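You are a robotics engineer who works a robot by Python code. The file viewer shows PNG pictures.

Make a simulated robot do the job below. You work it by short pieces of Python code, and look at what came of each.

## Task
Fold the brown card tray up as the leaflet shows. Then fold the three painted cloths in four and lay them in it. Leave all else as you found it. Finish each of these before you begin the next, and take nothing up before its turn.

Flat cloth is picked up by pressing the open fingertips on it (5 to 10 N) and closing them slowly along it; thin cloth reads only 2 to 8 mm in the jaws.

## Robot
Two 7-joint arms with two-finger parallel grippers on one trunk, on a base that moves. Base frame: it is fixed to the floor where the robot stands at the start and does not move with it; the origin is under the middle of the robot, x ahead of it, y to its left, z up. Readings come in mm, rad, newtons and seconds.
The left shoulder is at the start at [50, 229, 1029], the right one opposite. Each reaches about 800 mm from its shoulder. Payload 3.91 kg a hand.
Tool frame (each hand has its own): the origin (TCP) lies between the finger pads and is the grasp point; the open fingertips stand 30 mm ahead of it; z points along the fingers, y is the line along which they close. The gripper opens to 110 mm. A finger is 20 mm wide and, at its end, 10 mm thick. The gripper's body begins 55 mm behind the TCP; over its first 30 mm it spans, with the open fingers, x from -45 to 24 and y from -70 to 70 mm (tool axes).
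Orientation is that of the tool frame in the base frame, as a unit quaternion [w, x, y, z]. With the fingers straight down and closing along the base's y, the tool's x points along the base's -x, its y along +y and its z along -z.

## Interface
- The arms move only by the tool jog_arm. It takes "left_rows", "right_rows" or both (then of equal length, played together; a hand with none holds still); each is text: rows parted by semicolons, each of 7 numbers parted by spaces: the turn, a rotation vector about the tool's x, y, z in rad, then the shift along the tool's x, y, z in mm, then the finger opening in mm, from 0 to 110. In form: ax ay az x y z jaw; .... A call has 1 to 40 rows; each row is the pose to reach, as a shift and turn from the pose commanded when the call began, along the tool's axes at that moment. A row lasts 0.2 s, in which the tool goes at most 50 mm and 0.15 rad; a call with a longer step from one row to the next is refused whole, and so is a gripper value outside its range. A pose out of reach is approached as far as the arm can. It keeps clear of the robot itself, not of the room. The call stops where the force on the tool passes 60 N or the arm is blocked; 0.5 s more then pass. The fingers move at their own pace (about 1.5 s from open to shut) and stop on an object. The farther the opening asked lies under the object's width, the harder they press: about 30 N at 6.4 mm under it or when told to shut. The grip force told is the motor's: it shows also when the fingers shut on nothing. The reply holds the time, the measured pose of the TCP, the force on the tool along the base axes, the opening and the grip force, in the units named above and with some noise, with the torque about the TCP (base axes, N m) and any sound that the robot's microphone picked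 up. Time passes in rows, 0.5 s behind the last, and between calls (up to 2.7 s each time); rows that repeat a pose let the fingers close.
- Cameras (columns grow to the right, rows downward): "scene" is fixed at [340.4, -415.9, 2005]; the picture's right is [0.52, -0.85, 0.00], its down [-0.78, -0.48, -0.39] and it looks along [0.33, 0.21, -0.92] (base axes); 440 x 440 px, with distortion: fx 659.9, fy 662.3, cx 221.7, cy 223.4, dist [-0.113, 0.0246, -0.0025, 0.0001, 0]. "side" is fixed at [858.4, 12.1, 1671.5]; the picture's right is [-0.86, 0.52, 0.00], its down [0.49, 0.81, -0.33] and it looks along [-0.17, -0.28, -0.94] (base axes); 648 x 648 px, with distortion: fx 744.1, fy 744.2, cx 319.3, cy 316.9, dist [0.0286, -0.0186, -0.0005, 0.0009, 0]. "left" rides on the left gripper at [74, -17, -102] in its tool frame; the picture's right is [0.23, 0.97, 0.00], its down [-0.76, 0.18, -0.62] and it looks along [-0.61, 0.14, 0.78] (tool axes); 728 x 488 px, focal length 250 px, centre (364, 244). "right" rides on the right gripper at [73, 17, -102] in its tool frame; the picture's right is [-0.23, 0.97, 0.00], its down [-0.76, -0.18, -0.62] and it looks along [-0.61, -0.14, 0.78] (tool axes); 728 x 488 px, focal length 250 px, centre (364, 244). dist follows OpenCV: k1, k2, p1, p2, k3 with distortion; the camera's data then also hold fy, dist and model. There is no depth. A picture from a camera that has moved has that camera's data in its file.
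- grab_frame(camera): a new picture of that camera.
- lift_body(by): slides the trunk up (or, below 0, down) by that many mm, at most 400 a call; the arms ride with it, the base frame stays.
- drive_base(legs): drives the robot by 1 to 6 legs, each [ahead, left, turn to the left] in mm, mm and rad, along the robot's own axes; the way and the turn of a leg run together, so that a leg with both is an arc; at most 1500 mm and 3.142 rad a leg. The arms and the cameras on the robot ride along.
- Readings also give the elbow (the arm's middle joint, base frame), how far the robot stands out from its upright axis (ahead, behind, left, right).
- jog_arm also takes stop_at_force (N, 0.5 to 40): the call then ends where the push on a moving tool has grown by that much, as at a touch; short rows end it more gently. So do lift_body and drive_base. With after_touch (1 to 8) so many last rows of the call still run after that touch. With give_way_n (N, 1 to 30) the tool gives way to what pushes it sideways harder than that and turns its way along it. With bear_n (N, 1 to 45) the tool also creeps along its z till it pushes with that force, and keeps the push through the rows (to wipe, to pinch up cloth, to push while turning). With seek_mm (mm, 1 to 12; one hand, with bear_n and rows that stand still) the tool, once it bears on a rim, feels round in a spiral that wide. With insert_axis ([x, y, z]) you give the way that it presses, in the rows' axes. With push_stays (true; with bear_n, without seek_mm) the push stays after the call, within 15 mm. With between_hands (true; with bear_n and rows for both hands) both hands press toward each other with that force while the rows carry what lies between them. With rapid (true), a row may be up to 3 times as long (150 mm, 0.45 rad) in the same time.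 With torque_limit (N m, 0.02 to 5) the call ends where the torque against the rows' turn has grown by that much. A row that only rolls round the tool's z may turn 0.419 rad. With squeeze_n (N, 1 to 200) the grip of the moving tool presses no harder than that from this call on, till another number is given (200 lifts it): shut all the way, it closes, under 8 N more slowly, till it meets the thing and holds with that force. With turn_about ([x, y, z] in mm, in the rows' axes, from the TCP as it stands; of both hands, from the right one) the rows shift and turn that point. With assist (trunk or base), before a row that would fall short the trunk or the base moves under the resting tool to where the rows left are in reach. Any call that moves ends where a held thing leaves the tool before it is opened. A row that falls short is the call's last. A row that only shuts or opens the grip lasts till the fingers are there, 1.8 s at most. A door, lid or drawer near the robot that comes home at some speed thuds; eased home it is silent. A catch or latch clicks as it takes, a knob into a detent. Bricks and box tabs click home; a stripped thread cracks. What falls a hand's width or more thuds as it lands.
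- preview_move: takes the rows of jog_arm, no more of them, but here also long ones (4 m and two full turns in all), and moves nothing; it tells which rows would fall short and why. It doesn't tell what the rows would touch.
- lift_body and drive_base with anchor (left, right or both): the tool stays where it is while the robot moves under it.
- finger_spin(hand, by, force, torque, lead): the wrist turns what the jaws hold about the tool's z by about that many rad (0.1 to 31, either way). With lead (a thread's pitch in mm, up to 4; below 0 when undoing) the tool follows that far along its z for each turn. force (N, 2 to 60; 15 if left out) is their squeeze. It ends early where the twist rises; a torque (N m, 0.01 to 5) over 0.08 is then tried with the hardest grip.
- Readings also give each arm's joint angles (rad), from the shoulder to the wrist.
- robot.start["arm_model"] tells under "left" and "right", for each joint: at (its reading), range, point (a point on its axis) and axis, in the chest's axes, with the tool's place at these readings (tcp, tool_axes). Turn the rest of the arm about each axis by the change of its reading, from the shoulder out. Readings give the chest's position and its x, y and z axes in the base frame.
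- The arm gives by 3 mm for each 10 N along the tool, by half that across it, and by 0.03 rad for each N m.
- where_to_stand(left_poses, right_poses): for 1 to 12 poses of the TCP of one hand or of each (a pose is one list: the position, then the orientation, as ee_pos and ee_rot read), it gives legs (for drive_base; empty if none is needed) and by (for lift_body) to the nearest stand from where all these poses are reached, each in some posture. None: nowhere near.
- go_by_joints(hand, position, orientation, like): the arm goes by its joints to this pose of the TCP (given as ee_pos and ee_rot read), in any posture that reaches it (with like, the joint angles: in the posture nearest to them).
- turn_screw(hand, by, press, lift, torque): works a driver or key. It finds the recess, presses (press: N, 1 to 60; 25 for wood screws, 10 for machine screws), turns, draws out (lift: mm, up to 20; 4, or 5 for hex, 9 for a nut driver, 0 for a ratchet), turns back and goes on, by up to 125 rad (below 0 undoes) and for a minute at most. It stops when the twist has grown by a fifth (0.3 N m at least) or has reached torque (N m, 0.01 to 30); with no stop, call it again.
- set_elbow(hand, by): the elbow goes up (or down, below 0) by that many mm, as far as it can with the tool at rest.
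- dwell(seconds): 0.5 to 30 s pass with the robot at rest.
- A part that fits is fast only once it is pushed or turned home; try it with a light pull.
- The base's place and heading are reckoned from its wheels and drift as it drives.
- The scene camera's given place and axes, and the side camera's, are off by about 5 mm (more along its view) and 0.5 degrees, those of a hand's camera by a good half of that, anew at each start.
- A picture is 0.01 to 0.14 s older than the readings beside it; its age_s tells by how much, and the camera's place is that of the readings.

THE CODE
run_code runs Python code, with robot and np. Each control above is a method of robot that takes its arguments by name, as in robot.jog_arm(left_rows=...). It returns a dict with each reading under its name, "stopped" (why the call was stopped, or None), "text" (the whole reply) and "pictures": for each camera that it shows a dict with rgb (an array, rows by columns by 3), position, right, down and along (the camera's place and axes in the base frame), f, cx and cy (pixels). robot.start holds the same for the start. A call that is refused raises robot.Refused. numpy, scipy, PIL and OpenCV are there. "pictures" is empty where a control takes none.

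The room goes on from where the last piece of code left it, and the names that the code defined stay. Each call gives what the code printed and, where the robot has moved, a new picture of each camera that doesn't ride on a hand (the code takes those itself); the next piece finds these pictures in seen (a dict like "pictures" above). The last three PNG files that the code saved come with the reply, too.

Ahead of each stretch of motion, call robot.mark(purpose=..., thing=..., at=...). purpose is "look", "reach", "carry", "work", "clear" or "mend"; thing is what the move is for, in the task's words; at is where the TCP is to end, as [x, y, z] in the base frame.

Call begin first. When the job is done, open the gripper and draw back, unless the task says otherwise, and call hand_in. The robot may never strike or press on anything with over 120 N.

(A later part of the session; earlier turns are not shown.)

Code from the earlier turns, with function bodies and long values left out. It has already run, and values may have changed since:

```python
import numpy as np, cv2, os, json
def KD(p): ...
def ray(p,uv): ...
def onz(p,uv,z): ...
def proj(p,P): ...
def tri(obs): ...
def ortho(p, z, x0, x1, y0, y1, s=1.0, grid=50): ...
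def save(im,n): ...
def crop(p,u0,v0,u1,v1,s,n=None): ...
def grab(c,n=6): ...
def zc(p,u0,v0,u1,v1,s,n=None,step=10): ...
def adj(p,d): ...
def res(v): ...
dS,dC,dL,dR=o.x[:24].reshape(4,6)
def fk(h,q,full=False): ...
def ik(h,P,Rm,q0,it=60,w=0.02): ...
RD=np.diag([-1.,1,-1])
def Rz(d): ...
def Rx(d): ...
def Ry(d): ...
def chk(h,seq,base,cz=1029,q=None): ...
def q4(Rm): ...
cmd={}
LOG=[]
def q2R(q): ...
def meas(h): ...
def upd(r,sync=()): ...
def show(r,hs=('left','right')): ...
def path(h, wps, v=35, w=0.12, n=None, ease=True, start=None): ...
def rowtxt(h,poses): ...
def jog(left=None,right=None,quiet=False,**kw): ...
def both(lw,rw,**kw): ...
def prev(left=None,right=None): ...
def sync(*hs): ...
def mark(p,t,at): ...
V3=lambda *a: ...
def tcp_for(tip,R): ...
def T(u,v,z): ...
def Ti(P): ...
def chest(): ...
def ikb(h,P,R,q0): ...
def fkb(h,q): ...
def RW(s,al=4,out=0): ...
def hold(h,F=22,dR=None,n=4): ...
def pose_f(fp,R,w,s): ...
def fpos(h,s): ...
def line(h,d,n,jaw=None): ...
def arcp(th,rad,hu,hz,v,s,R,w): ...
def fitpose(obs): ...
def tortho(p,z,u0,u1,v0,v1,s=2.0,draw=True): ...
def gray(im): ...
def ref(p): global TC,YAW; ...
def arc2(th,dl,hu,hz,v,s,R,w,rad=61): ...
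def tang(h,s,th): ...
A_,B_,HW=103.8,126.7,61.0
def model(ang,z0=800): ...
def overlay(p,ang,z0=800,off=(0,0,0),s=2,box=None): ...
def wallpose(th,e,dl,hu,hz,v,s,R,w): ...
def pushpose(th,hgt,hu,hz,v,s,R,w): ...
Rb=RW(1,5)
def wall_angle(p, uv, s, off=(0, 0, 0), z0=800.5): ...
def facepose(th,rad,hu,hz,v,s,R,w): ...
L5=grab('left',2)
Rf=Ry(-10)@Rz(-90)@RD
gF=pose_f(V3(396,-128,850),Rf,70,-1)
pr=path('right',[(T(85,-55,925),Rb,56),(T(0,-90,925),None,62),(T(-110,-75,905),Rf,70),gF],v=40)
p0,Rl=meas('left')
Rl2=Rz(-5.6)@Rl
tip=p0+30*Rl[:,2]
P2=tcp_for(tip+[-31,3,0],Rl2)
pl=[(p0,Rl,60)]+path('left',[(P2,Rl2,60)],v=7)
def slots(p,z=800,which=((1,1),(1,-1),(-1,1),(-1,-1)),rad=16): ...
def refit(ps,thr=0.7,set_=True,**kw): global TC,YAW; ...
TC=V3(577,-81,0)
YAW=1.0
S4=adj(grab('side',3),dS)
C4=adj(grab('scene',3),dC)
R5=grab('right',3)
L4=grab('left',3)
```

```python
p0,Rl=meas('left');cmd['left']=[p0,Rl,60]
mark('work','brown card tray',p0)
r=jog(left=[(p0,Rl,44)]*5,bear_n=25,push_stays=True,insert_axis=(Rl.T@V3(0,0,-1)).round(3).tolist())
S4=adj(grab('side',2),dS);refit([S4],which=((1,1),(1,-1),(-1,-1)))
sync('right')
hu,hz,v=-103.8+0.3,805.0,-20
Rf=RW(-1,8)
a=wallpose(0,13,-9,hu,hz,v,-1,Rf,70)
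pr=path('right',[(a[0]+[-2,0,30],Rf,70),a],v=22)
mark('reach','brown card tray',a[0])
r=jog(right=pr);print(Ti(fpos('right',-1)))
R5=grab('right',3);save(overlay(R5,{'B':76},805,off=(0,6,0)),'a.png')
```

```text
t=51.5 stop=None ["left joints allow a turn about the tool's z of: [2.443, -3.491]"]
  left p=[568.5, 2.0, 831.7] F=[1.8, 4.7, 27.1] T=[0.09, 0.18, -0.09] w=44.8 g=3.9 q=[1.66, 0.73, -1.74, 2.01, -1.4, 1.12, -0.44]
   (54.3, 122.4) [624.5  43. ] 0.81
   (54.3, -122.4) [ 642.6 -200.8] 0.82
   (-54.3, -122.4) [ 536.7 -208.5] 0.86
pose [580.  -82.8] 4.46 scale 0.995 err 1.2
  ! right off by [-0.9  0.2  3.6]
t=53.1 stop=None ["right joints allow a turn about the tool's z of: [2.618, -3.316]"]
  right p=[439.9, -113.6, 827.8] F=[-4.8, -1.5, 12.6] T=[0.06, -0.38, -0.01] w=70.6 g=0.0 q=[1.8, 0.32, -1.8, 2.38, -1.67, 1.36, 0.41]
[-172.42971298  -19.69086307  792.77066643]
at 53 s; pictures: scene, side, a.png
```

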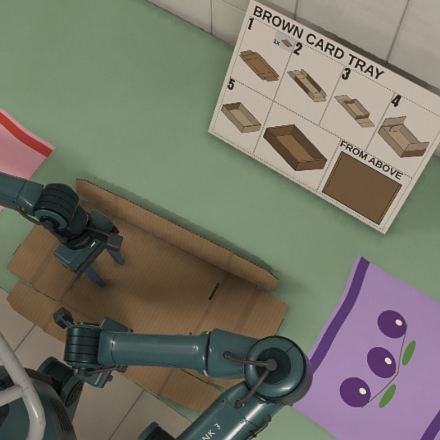

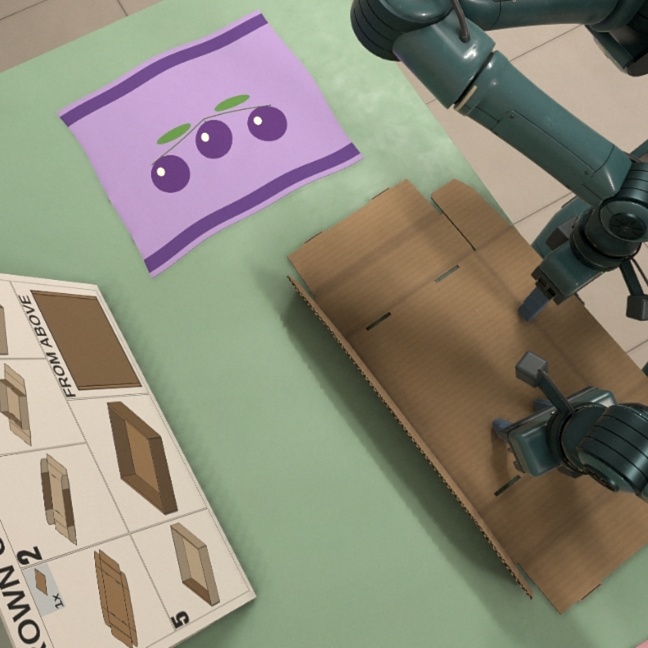

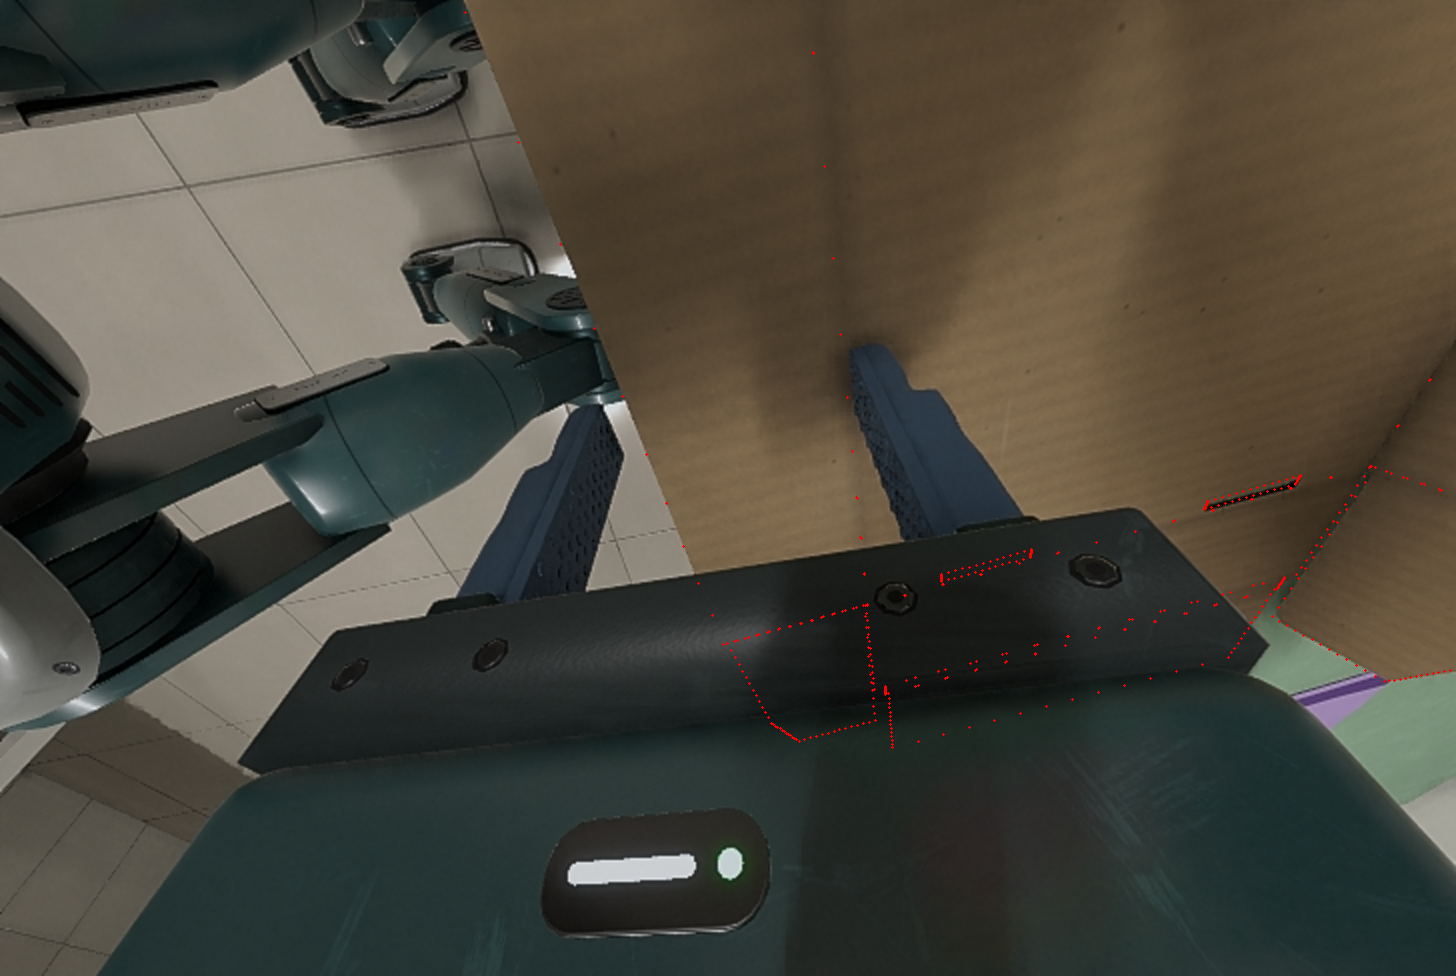

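```python
hu,hz=-103.3,803.7
Rf=RW(-1,13);Rf2=RW(-1,6)
pr=[wallpose(0,11,-4,hu,hz,v,-1,Rf,70)]+[wallpose(th,11,dl,hu,hz,v,-1,Rf,70) for th,dl in ((0,1.5),(3,3),(10,3),(19,3),(29,3),(39,3),(49,3),(60,2))]
mark('work','brown card tray',pr[-1][0])
r=jog(right=pr);print(Ti(fpos('right',-1)),tang('right',-1,60))
R5=grab('right',2);save(R5['rgb'],'a.png')
if np.linalg.norm(r['right_ft_force'])>2 and not r['stopped']:
    pr=[wallpose(73,13,0,hu,hz,v,-1,RW(-1,11),60),wallpose(86,13,0,hu,hz,v,-1,RW(-1,9),50)]+[facepose(th,49,hu,hz,v,-1,Rf2,w) for th,w in ((104,40),(120,32),(134,28),(144,28),(148,28))]
    mark('work','brown card tray',pr[-1][0])
    r=jog(right=pr);print(Ti(fpos('right',-1)),tang('right',-1,143));show(r,('left',))
    L4=grab('left',2);save(overlay(L4,{'B':76,'F':143},800.5),'b.png')
```

```text
t=55.3 stop=None ["right joints allow a turn about the tool's z of: [2.618, -3.142]"]
  right p=[476.3, -111.6, 880.9] F=[-5.1, -1.6, -1.0] T=[-0.03, 0.07, 0.02] w=69.7 g=2.8 q=[1.91, 0.38, -1.71, 2.3, -1.55, 1.41, 0.27]
[-133.24677916  -20.66212337  844.10355074] radial 1.7 tangential -5.0
  ! right off by [-1.3 -0.1  4.4]
t=57.0 stop=None ["right joints allow a turn about the tool's z of: [2.967, -2.967]"]
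  right p=[528.2, -106.9, 867.5] F=[-4.1, -2.1, 11.0] T=[-0.04, 0.23, -0.01] w=28.3 g=1.1 q=[1.83, 0.39, -1.73, 2.07, -1.48, 1.41, 0.01]
[-64.76463698 -20.10381656 836.28032033] radial 3.2 tangential -11.3
t=57.0 stop=None ["right joints allow a turn about the tool's z of: [2.967, -2.967]"]
  left p=[568.7, 1.8, 831.7] F=[3.9, 2.0, 25.4] T=[-0.03, 0.16, 0.02] w=44.6 g=2.9 q=[1.66, 0.74, -1.74, 2.01, -1.4, 1.12, -0.44]
at 58 s; pictures: scene, side, a.png, b.png
```

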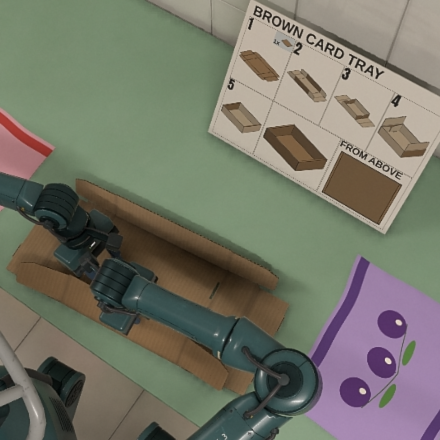

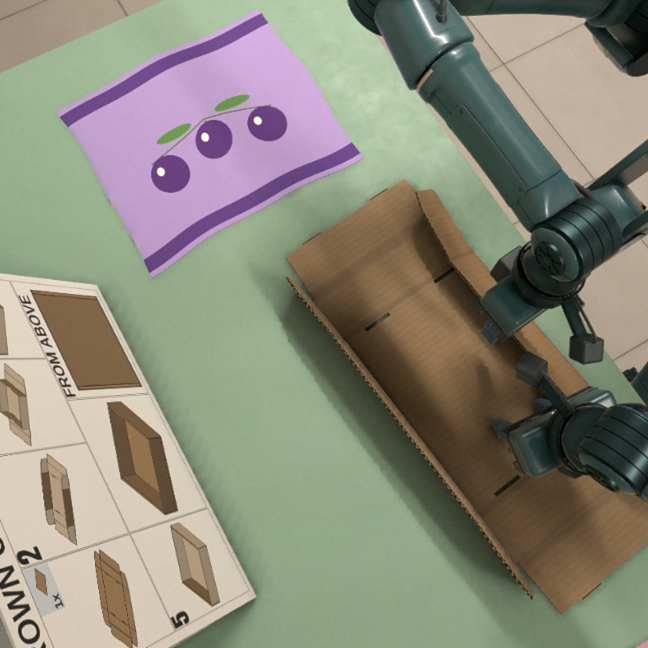

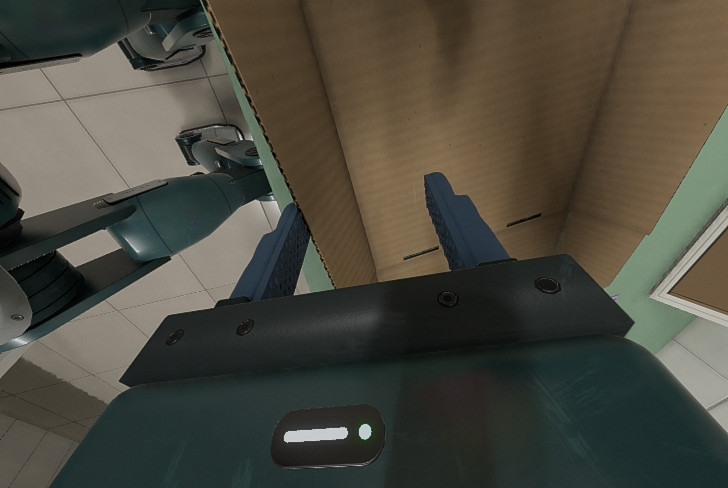

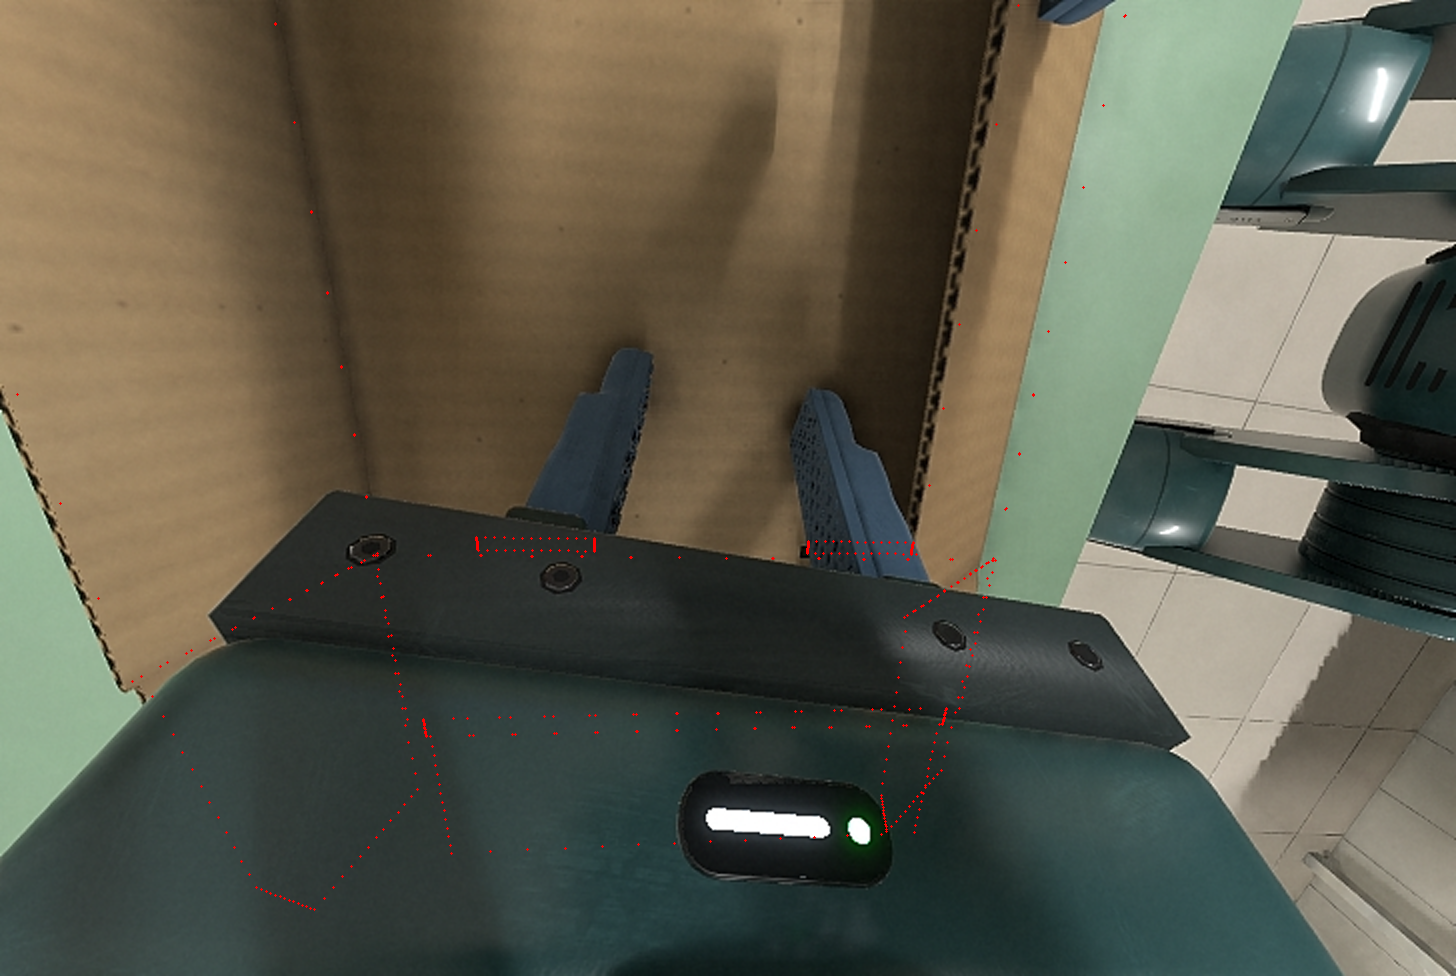

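```python
OFF={'right':V3(0,6,4.5),'left':V3(0,0,0.5)}
def earpose(h,s,e,ph,R,w=6,r=72,tipz=24,th=76,gap=0):
    t,p=np.radians(th),np.radians(ph)
    d=V3(s*np.cos(t),0,np.sin(t));n=V3(-s*np.sin(t),0,np.cos(t));ev=V3(0,e,0)
    l=ev*np.cos(p)+n*np.sin(p);m=ev*np.sin(p)-n*np.cos(p)   # m: outward normal of the ear
    o_=V3(s*A_,e*126.2,0);c=o_+l*r;z=tipz+c[2]*0.7
    c=c+d*(z-c[2])/d[2];mh=m*[1,1,0];mh/=np.linalg.norm(mh)
    Rt=Rz(-YAW)@R;pts_=[]
    for hh,hy,hx in((0,10,10),(17,10,10),(19,17,11),(26,18,11),(32,18.5,11)):
        for a in(-1,1):
            for b in(-1,1): pts_.append(Rt@V3(a*hx,b*(w/2+hy),-hh))
    k=max((2.5-(c+q-o_)@m)/(mh@m) for q in pts_)
    tip=c+mh*(k+gap)
    return (tcp_for(T(tip[0],tip[1],800+tip[2])+OFF[h],R),R,w)
Re=RW(1,0)
for ph in (0,30,60,90,120,142): print(ph,Ti(earpose('right',-1,-1,ph,Re)[0]).round(),Ti(earpose('right',1,-1,ph,Re)[0]).round())
pr=[facepose(th,rad,hu,hz,v,-1,Rf2,w) for th,rad,w in ((138,49,28),(118,50,28),(98,52,28),(80,57,28))]
a=earpose('right',-1,-1,0,Re,gap=12)
pr+=path('right',[(T(-128,-45,905),Re,24),(T(-148,-130,900),Re,10),(a[0]+[0,0,15],Re,6),a],start=pr[-1],v=35)
prev(right=pr)
mark('reach','brown card tray',a[0])
r=jog(right=pr)
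R5=grab('right',2);save(overlay(R5,{'B':76,'F':76},804.5,off=(0,6,0)),'a.png')
L4=grab('left',2);save(overlay(L4,{'B':76,'F':76},800.5),'b.png')
```

```text
0 [-141. -192.  858.] [ 142. -192.  858.]
30 [-103. -200.  865.] [ 103. -200.  865.]
60 [ -61. -179.  869.] [  62. -179.  869.]
90 [ -38. -134.  871.] [  39. -134.  871.]
120 [ -38. -101.  869.] [  39. -101.  869.]
142 [-49. -77. 866.] [ 50. -77. 866.]
right hand would fall short: row 11, 12 (row 11: joint 4 at its end (1 is at the shoulder); short by 29.0 mm and 0.0 rad; the last pose is in reach with the trunk moved by -50.0 mm; with assist the robot looks for a place from which the rows are in reach)
  ! right off by [ 2.6 19.9 32. ]
t=60.7 stop=None ['right hand out of reach, approached as far as the arm can: row 11 (row 11: joint 4 at its end (1 is at the shoulder); short by 29.0 mm and 0.0 rad)', "right joints allow a turn about the tool's z of: [3.142, -2.793]"]
  right p=[444.7, -266.5, 890.5] F=[0.1, -0.1, 0.3] T=[0.0, 0.01, -0.02] w=7.7 g=0.1 q=[1.89, 1.04, -1.66, 2.51, -1.32, 1.55, -0.18]
at 61 s; pictures: scene, side, a.png, b.png
```

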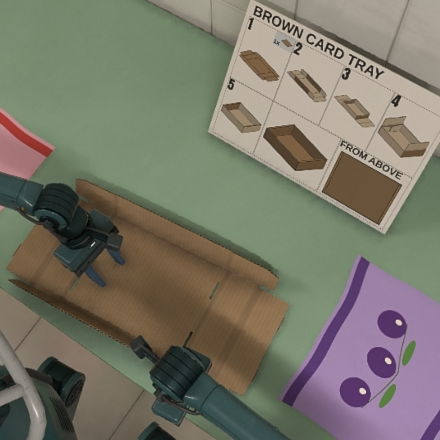

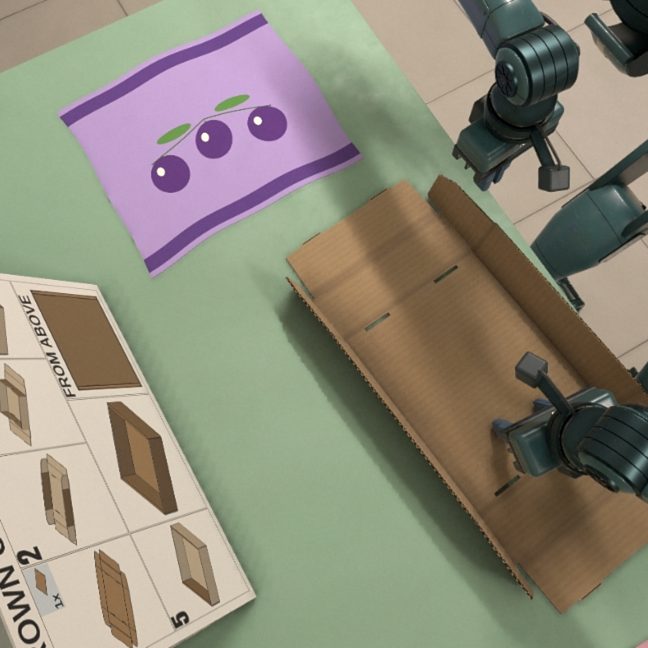

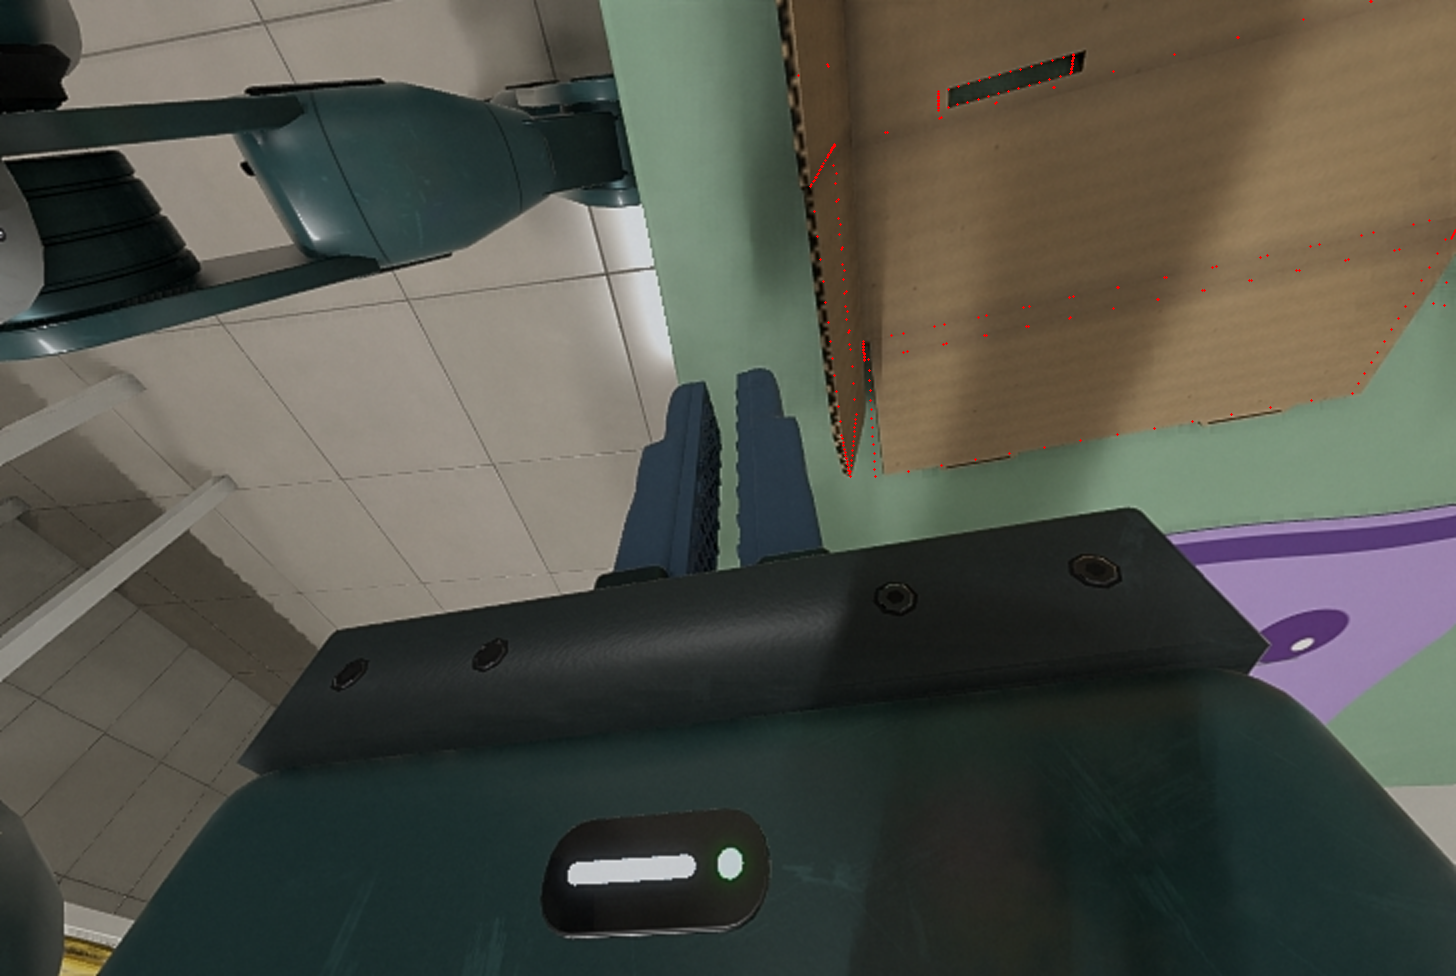

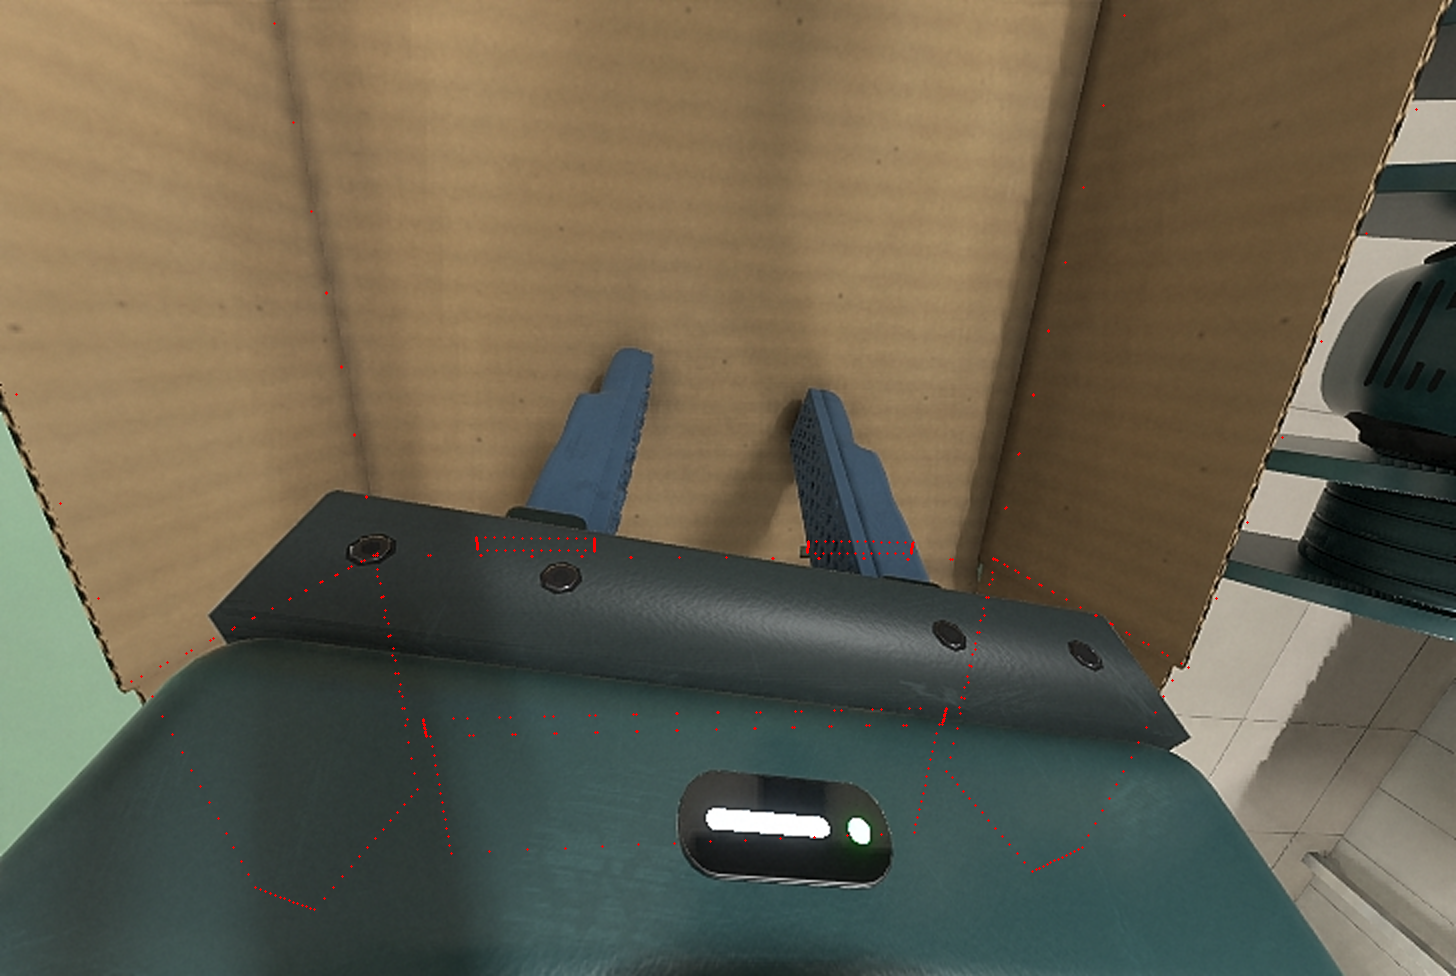

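```python
_jog=jog
def jog(left=None,right=None,check=True,**kw):
    if check:
        d={h:list(x) for h,x in (('left',left),('right',right)) if x is not None}
        N=max(len(x) for x in d.values())
        for h in d: d[h]+= [d[h][-1]]*(N-len(d[h]))
        t=robot.preview_move(**{h+'_rows':rowtxt(h,x) for h,x in d.items()})['text']
        if 'every row is in reach' not in t: raise RuntimeError('not moved: '+t)
    r=_jog(left,right,**kw)
    if 'out of reach' in r['text']: sync(*[h for h,x in (('left',left),('right',right)) if x is not None])
    return r
sync('right');cmd['right'][2]=6
TC=V3(580.8,-82.8,0);YAW=4.4
wp=[earpose('right',-1,-1,0,RW(1,6),gap=4,r=66)]+[earpose('right',-1,-1,ph,RW(1,al),r=70) for ph,al in ((15,5),(40,2),(65,0),(90,0),(115,0),(132,0),(145,0))]
pr=path('right',wp,v=26)
mark('work','brown card tray',pr[-1][0])
r=jog(right=pr)
R5=grab('right',2);save(overlay(R5,{'B':76,'F':76,'FR':143},804.5,off=(0,6,0)),'a.png')
```

```text
t=63.4 stop=None ["right joints allow a turn about the tool's z of: [3.142, -2.793]"]
  right p=[533.9, -162.2, 865.6] F=[0.0, -1.0, 1.1] T=[-0.01, 0.02, 0.0] w=7.8 g=0.0 q=[1.79, 0.58, -1.71, 2.09, -1.42, 1.47, -0.15]
at 63 s; pictures: scene, side, a.png
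```

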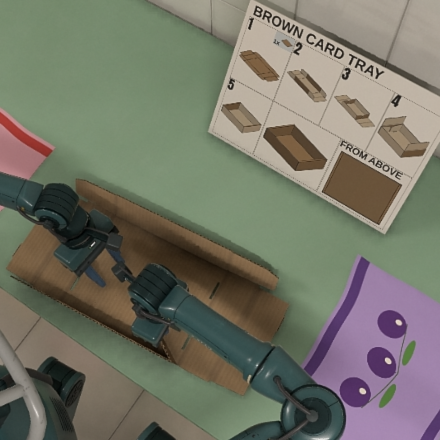

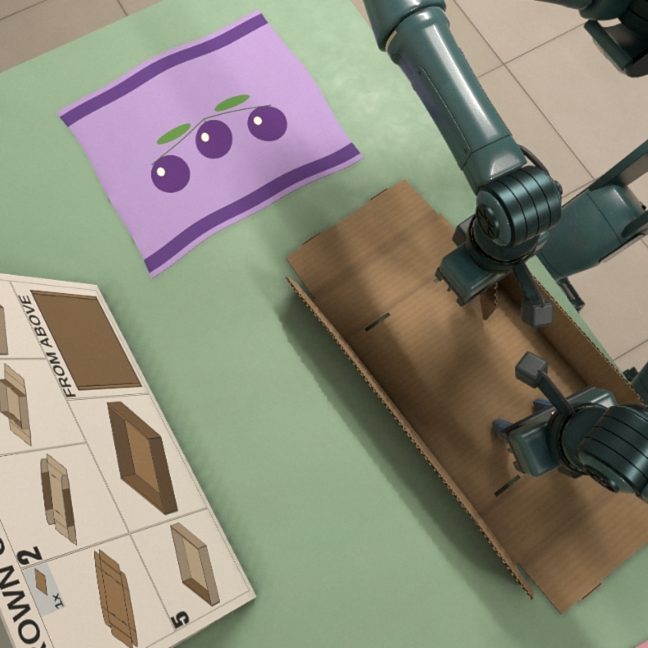

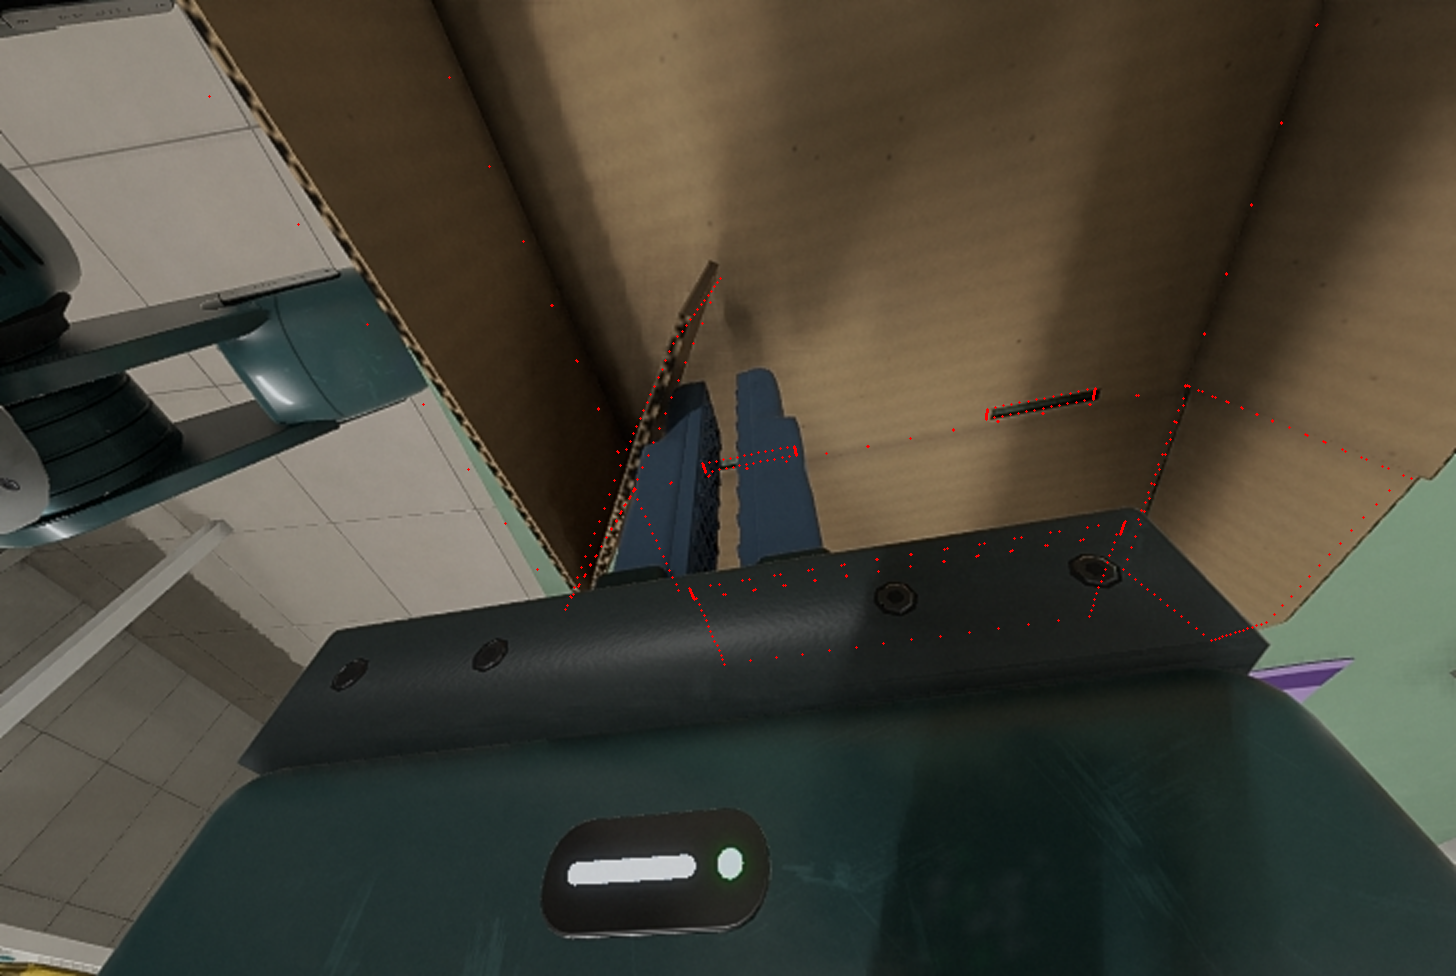

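```python
def tp(h,u,v,z,R,w): return (tcp_for(T(u,v,800+z)+OFF[h],R),R,w)
a=earpose('right',1,-1,0,Re,gap=8,r=68)
wp=[tp('right',-24,-112,42,Re,6),tp('right',20,-148,62,Re,6),tp('right',105,-190,76,Re,6),(a[0]+[2,0,38],Re,6),a]
pr=path('right',wp,v=36)
mark('reach','brown card tray',a[0])
r=jog(right=pr)
R5=grab('right',2);save(overlay(R5,{'B':76,'F':76,'FR':76},804.5,off=(0,6,0)),'a.png')
S4=adj(grab('side',2),dS);save(overlay(S4,{'B':76,'F':76,'FR':76},800,s=3,box=(220,120,648,500)),'b.png')
```

```text
t=65.7 stop=None ["right joints allow a turn about the tool's z of: [4.014, -1.92]"]
  right p=[743.7, -259.8, 857.7] F=[0.1, -0.1, 0.3] T=[0.0, 0.02, 0.0] w=7.7 g=0.0 q=[1.69, 0.52, -1.72, 1.25, -1.44, 1.52, -0.93]
at 66 s; pictures: scene, side, a.png, b.png
```

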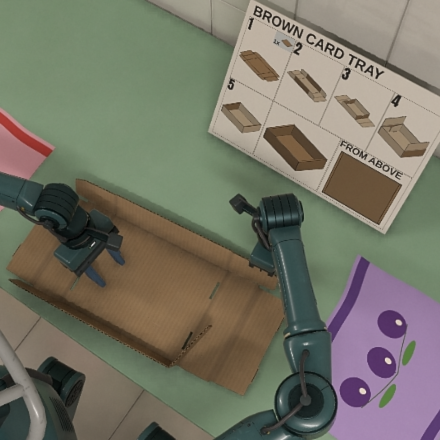

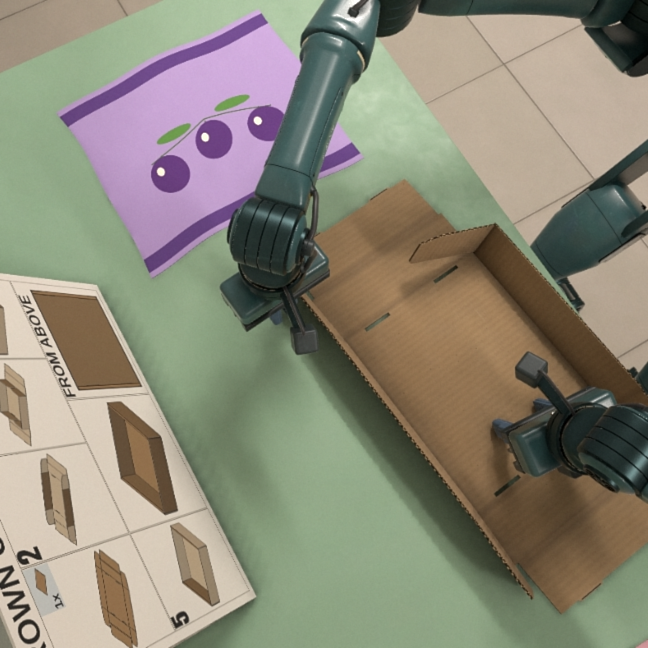

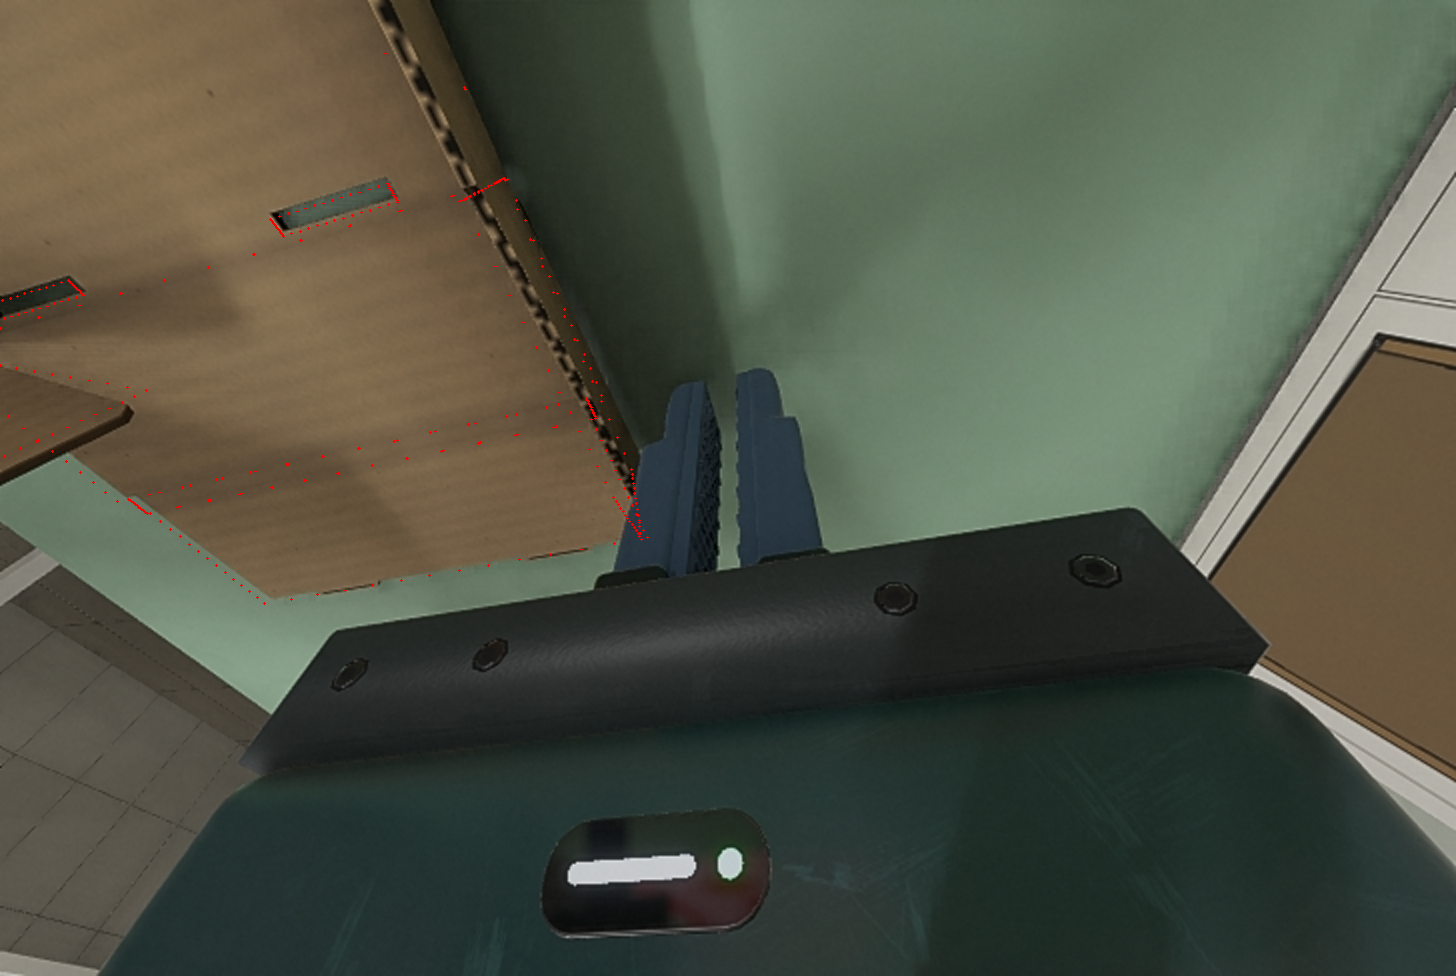

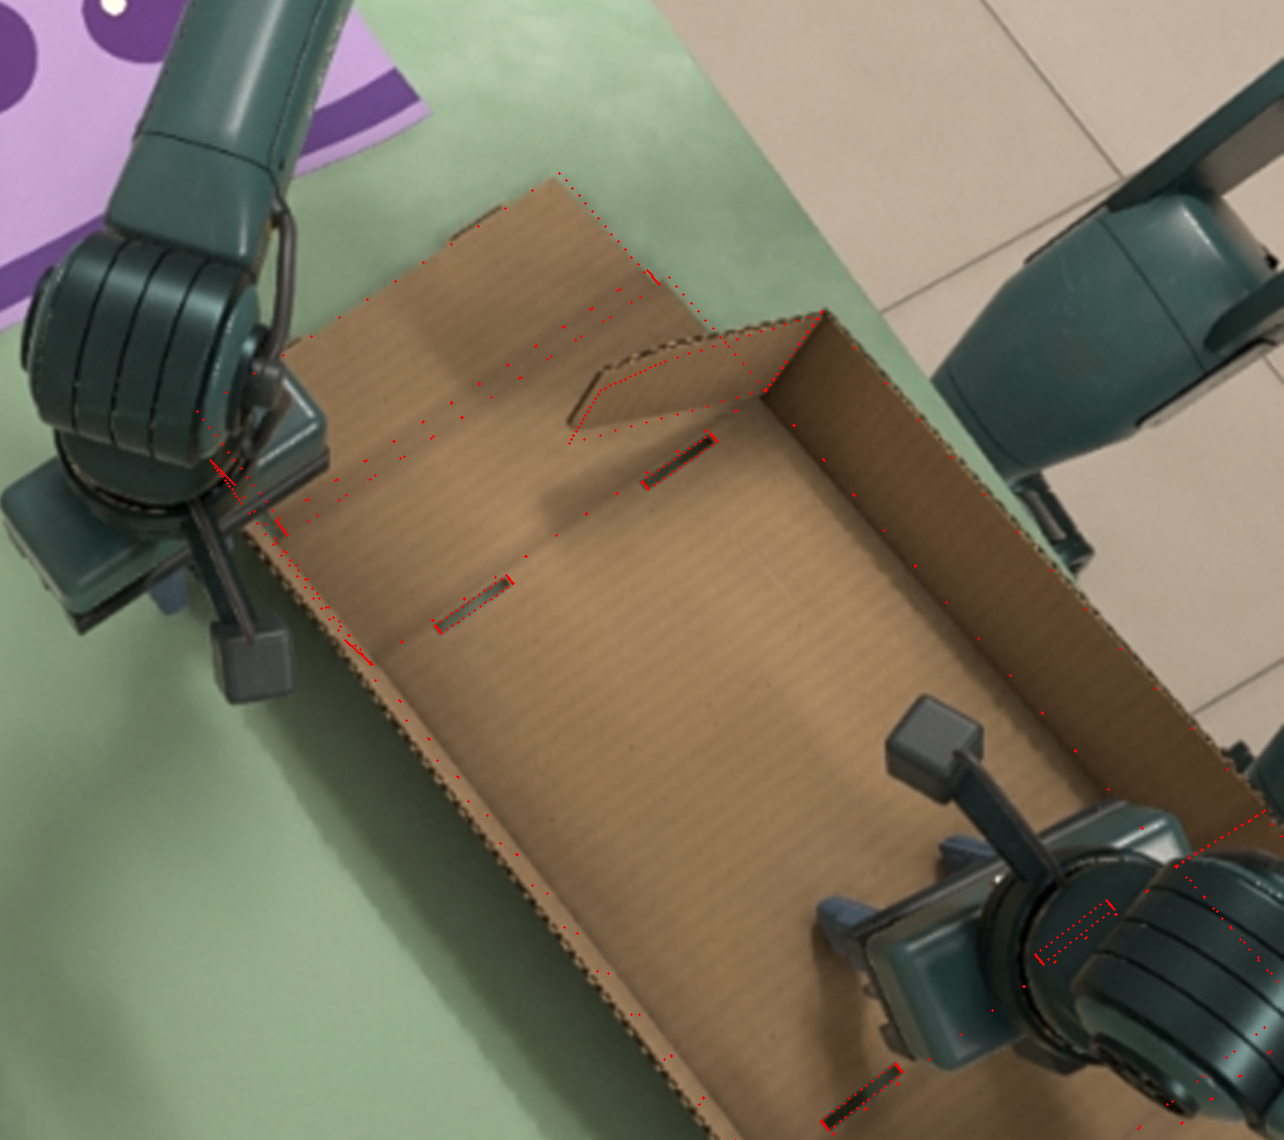

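```python
wp=[earpose('right',1,-1,ph,Re,r=70) for ph in (12,40,65,90,115,132,146)]
pr=path('right',wp,v=28)
mark('work','brown card tray',pr[-1][0])
r=jog(right=pr)
R5=grab('right',2);save(overlay(R5,{'B':76,'F':76,'FR':73,'BR':145},804.5,off=(0,6,0)),'a.png')
HR=Rz(YAW)@Rx(25)@Rz(-90)@RD
if np.linalg.norm(r['right_ft_force'])<6:
    wp=[tp('right',28,-100,36,Re,6),tp('right',-14,-88,36,Rz(YAW)@Rx(5)@Rz(-90)@RD,6),tp('right',-10,-58,24,Rz(YAW)@Rx(17)@Rz(-90)@RD,30),tp('right',0,-48,9,HR,50)]
    pr=path('right',wp,v=24)
    mark('reach','brown card tray',pr[-1][0])
    r=jog(right=pr)
    mark('work','brown card tray',pr[-1][0]-[0,0,5])
    r=hold('right',25,None,6)
    R5=grab('right',2);save(overlay(R5,{'B':76,'F':76,'FR':73,'BR':73},804.5,off=(0,6,0)),'b.png')
```

```text
t=68.3 stop=None ["right joints allow a turn about the tool's z of: [3.491, -2.443]"]
  right p=[639.3, -153.0, 865.5] F=[-0.6, 0.6, 2.8] T=[0.01, 0.01, 0.01] w=7.6 g=0.1 q=[1.74, 0.46, -1.7, 1.66, -1.43, 1.5, -0.45]
t=70.5 stop=None ["right joints allow a turn about the tool's z of: [3.491, -2.443]"]
  right p=[585.2, -138.0, 840.4] F=[-0.2, 0.0, -0.3] T=[-0.01, 0.03, 0.0] w=49.7 g=0.2 q=[1.55, 0.72, -1.61, 1.95, -1.41, 1.13, -0.46]
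t=71.8 stop=None ["right joints allow a turn about the tool's z of: [3.491, -2.443]"]
  right p=[584.9, -138.3, 836.6] F=[-1.7, -3.1, 25.0] T=[-0.02, 0.26, 0.04] w=49.4 g=0.1 q=[1.54, 0.73, -1.61, 1.95, -1.42, 1.12, -0.46]
at 72 s; pictures: scene, side, a.png, b.png
```

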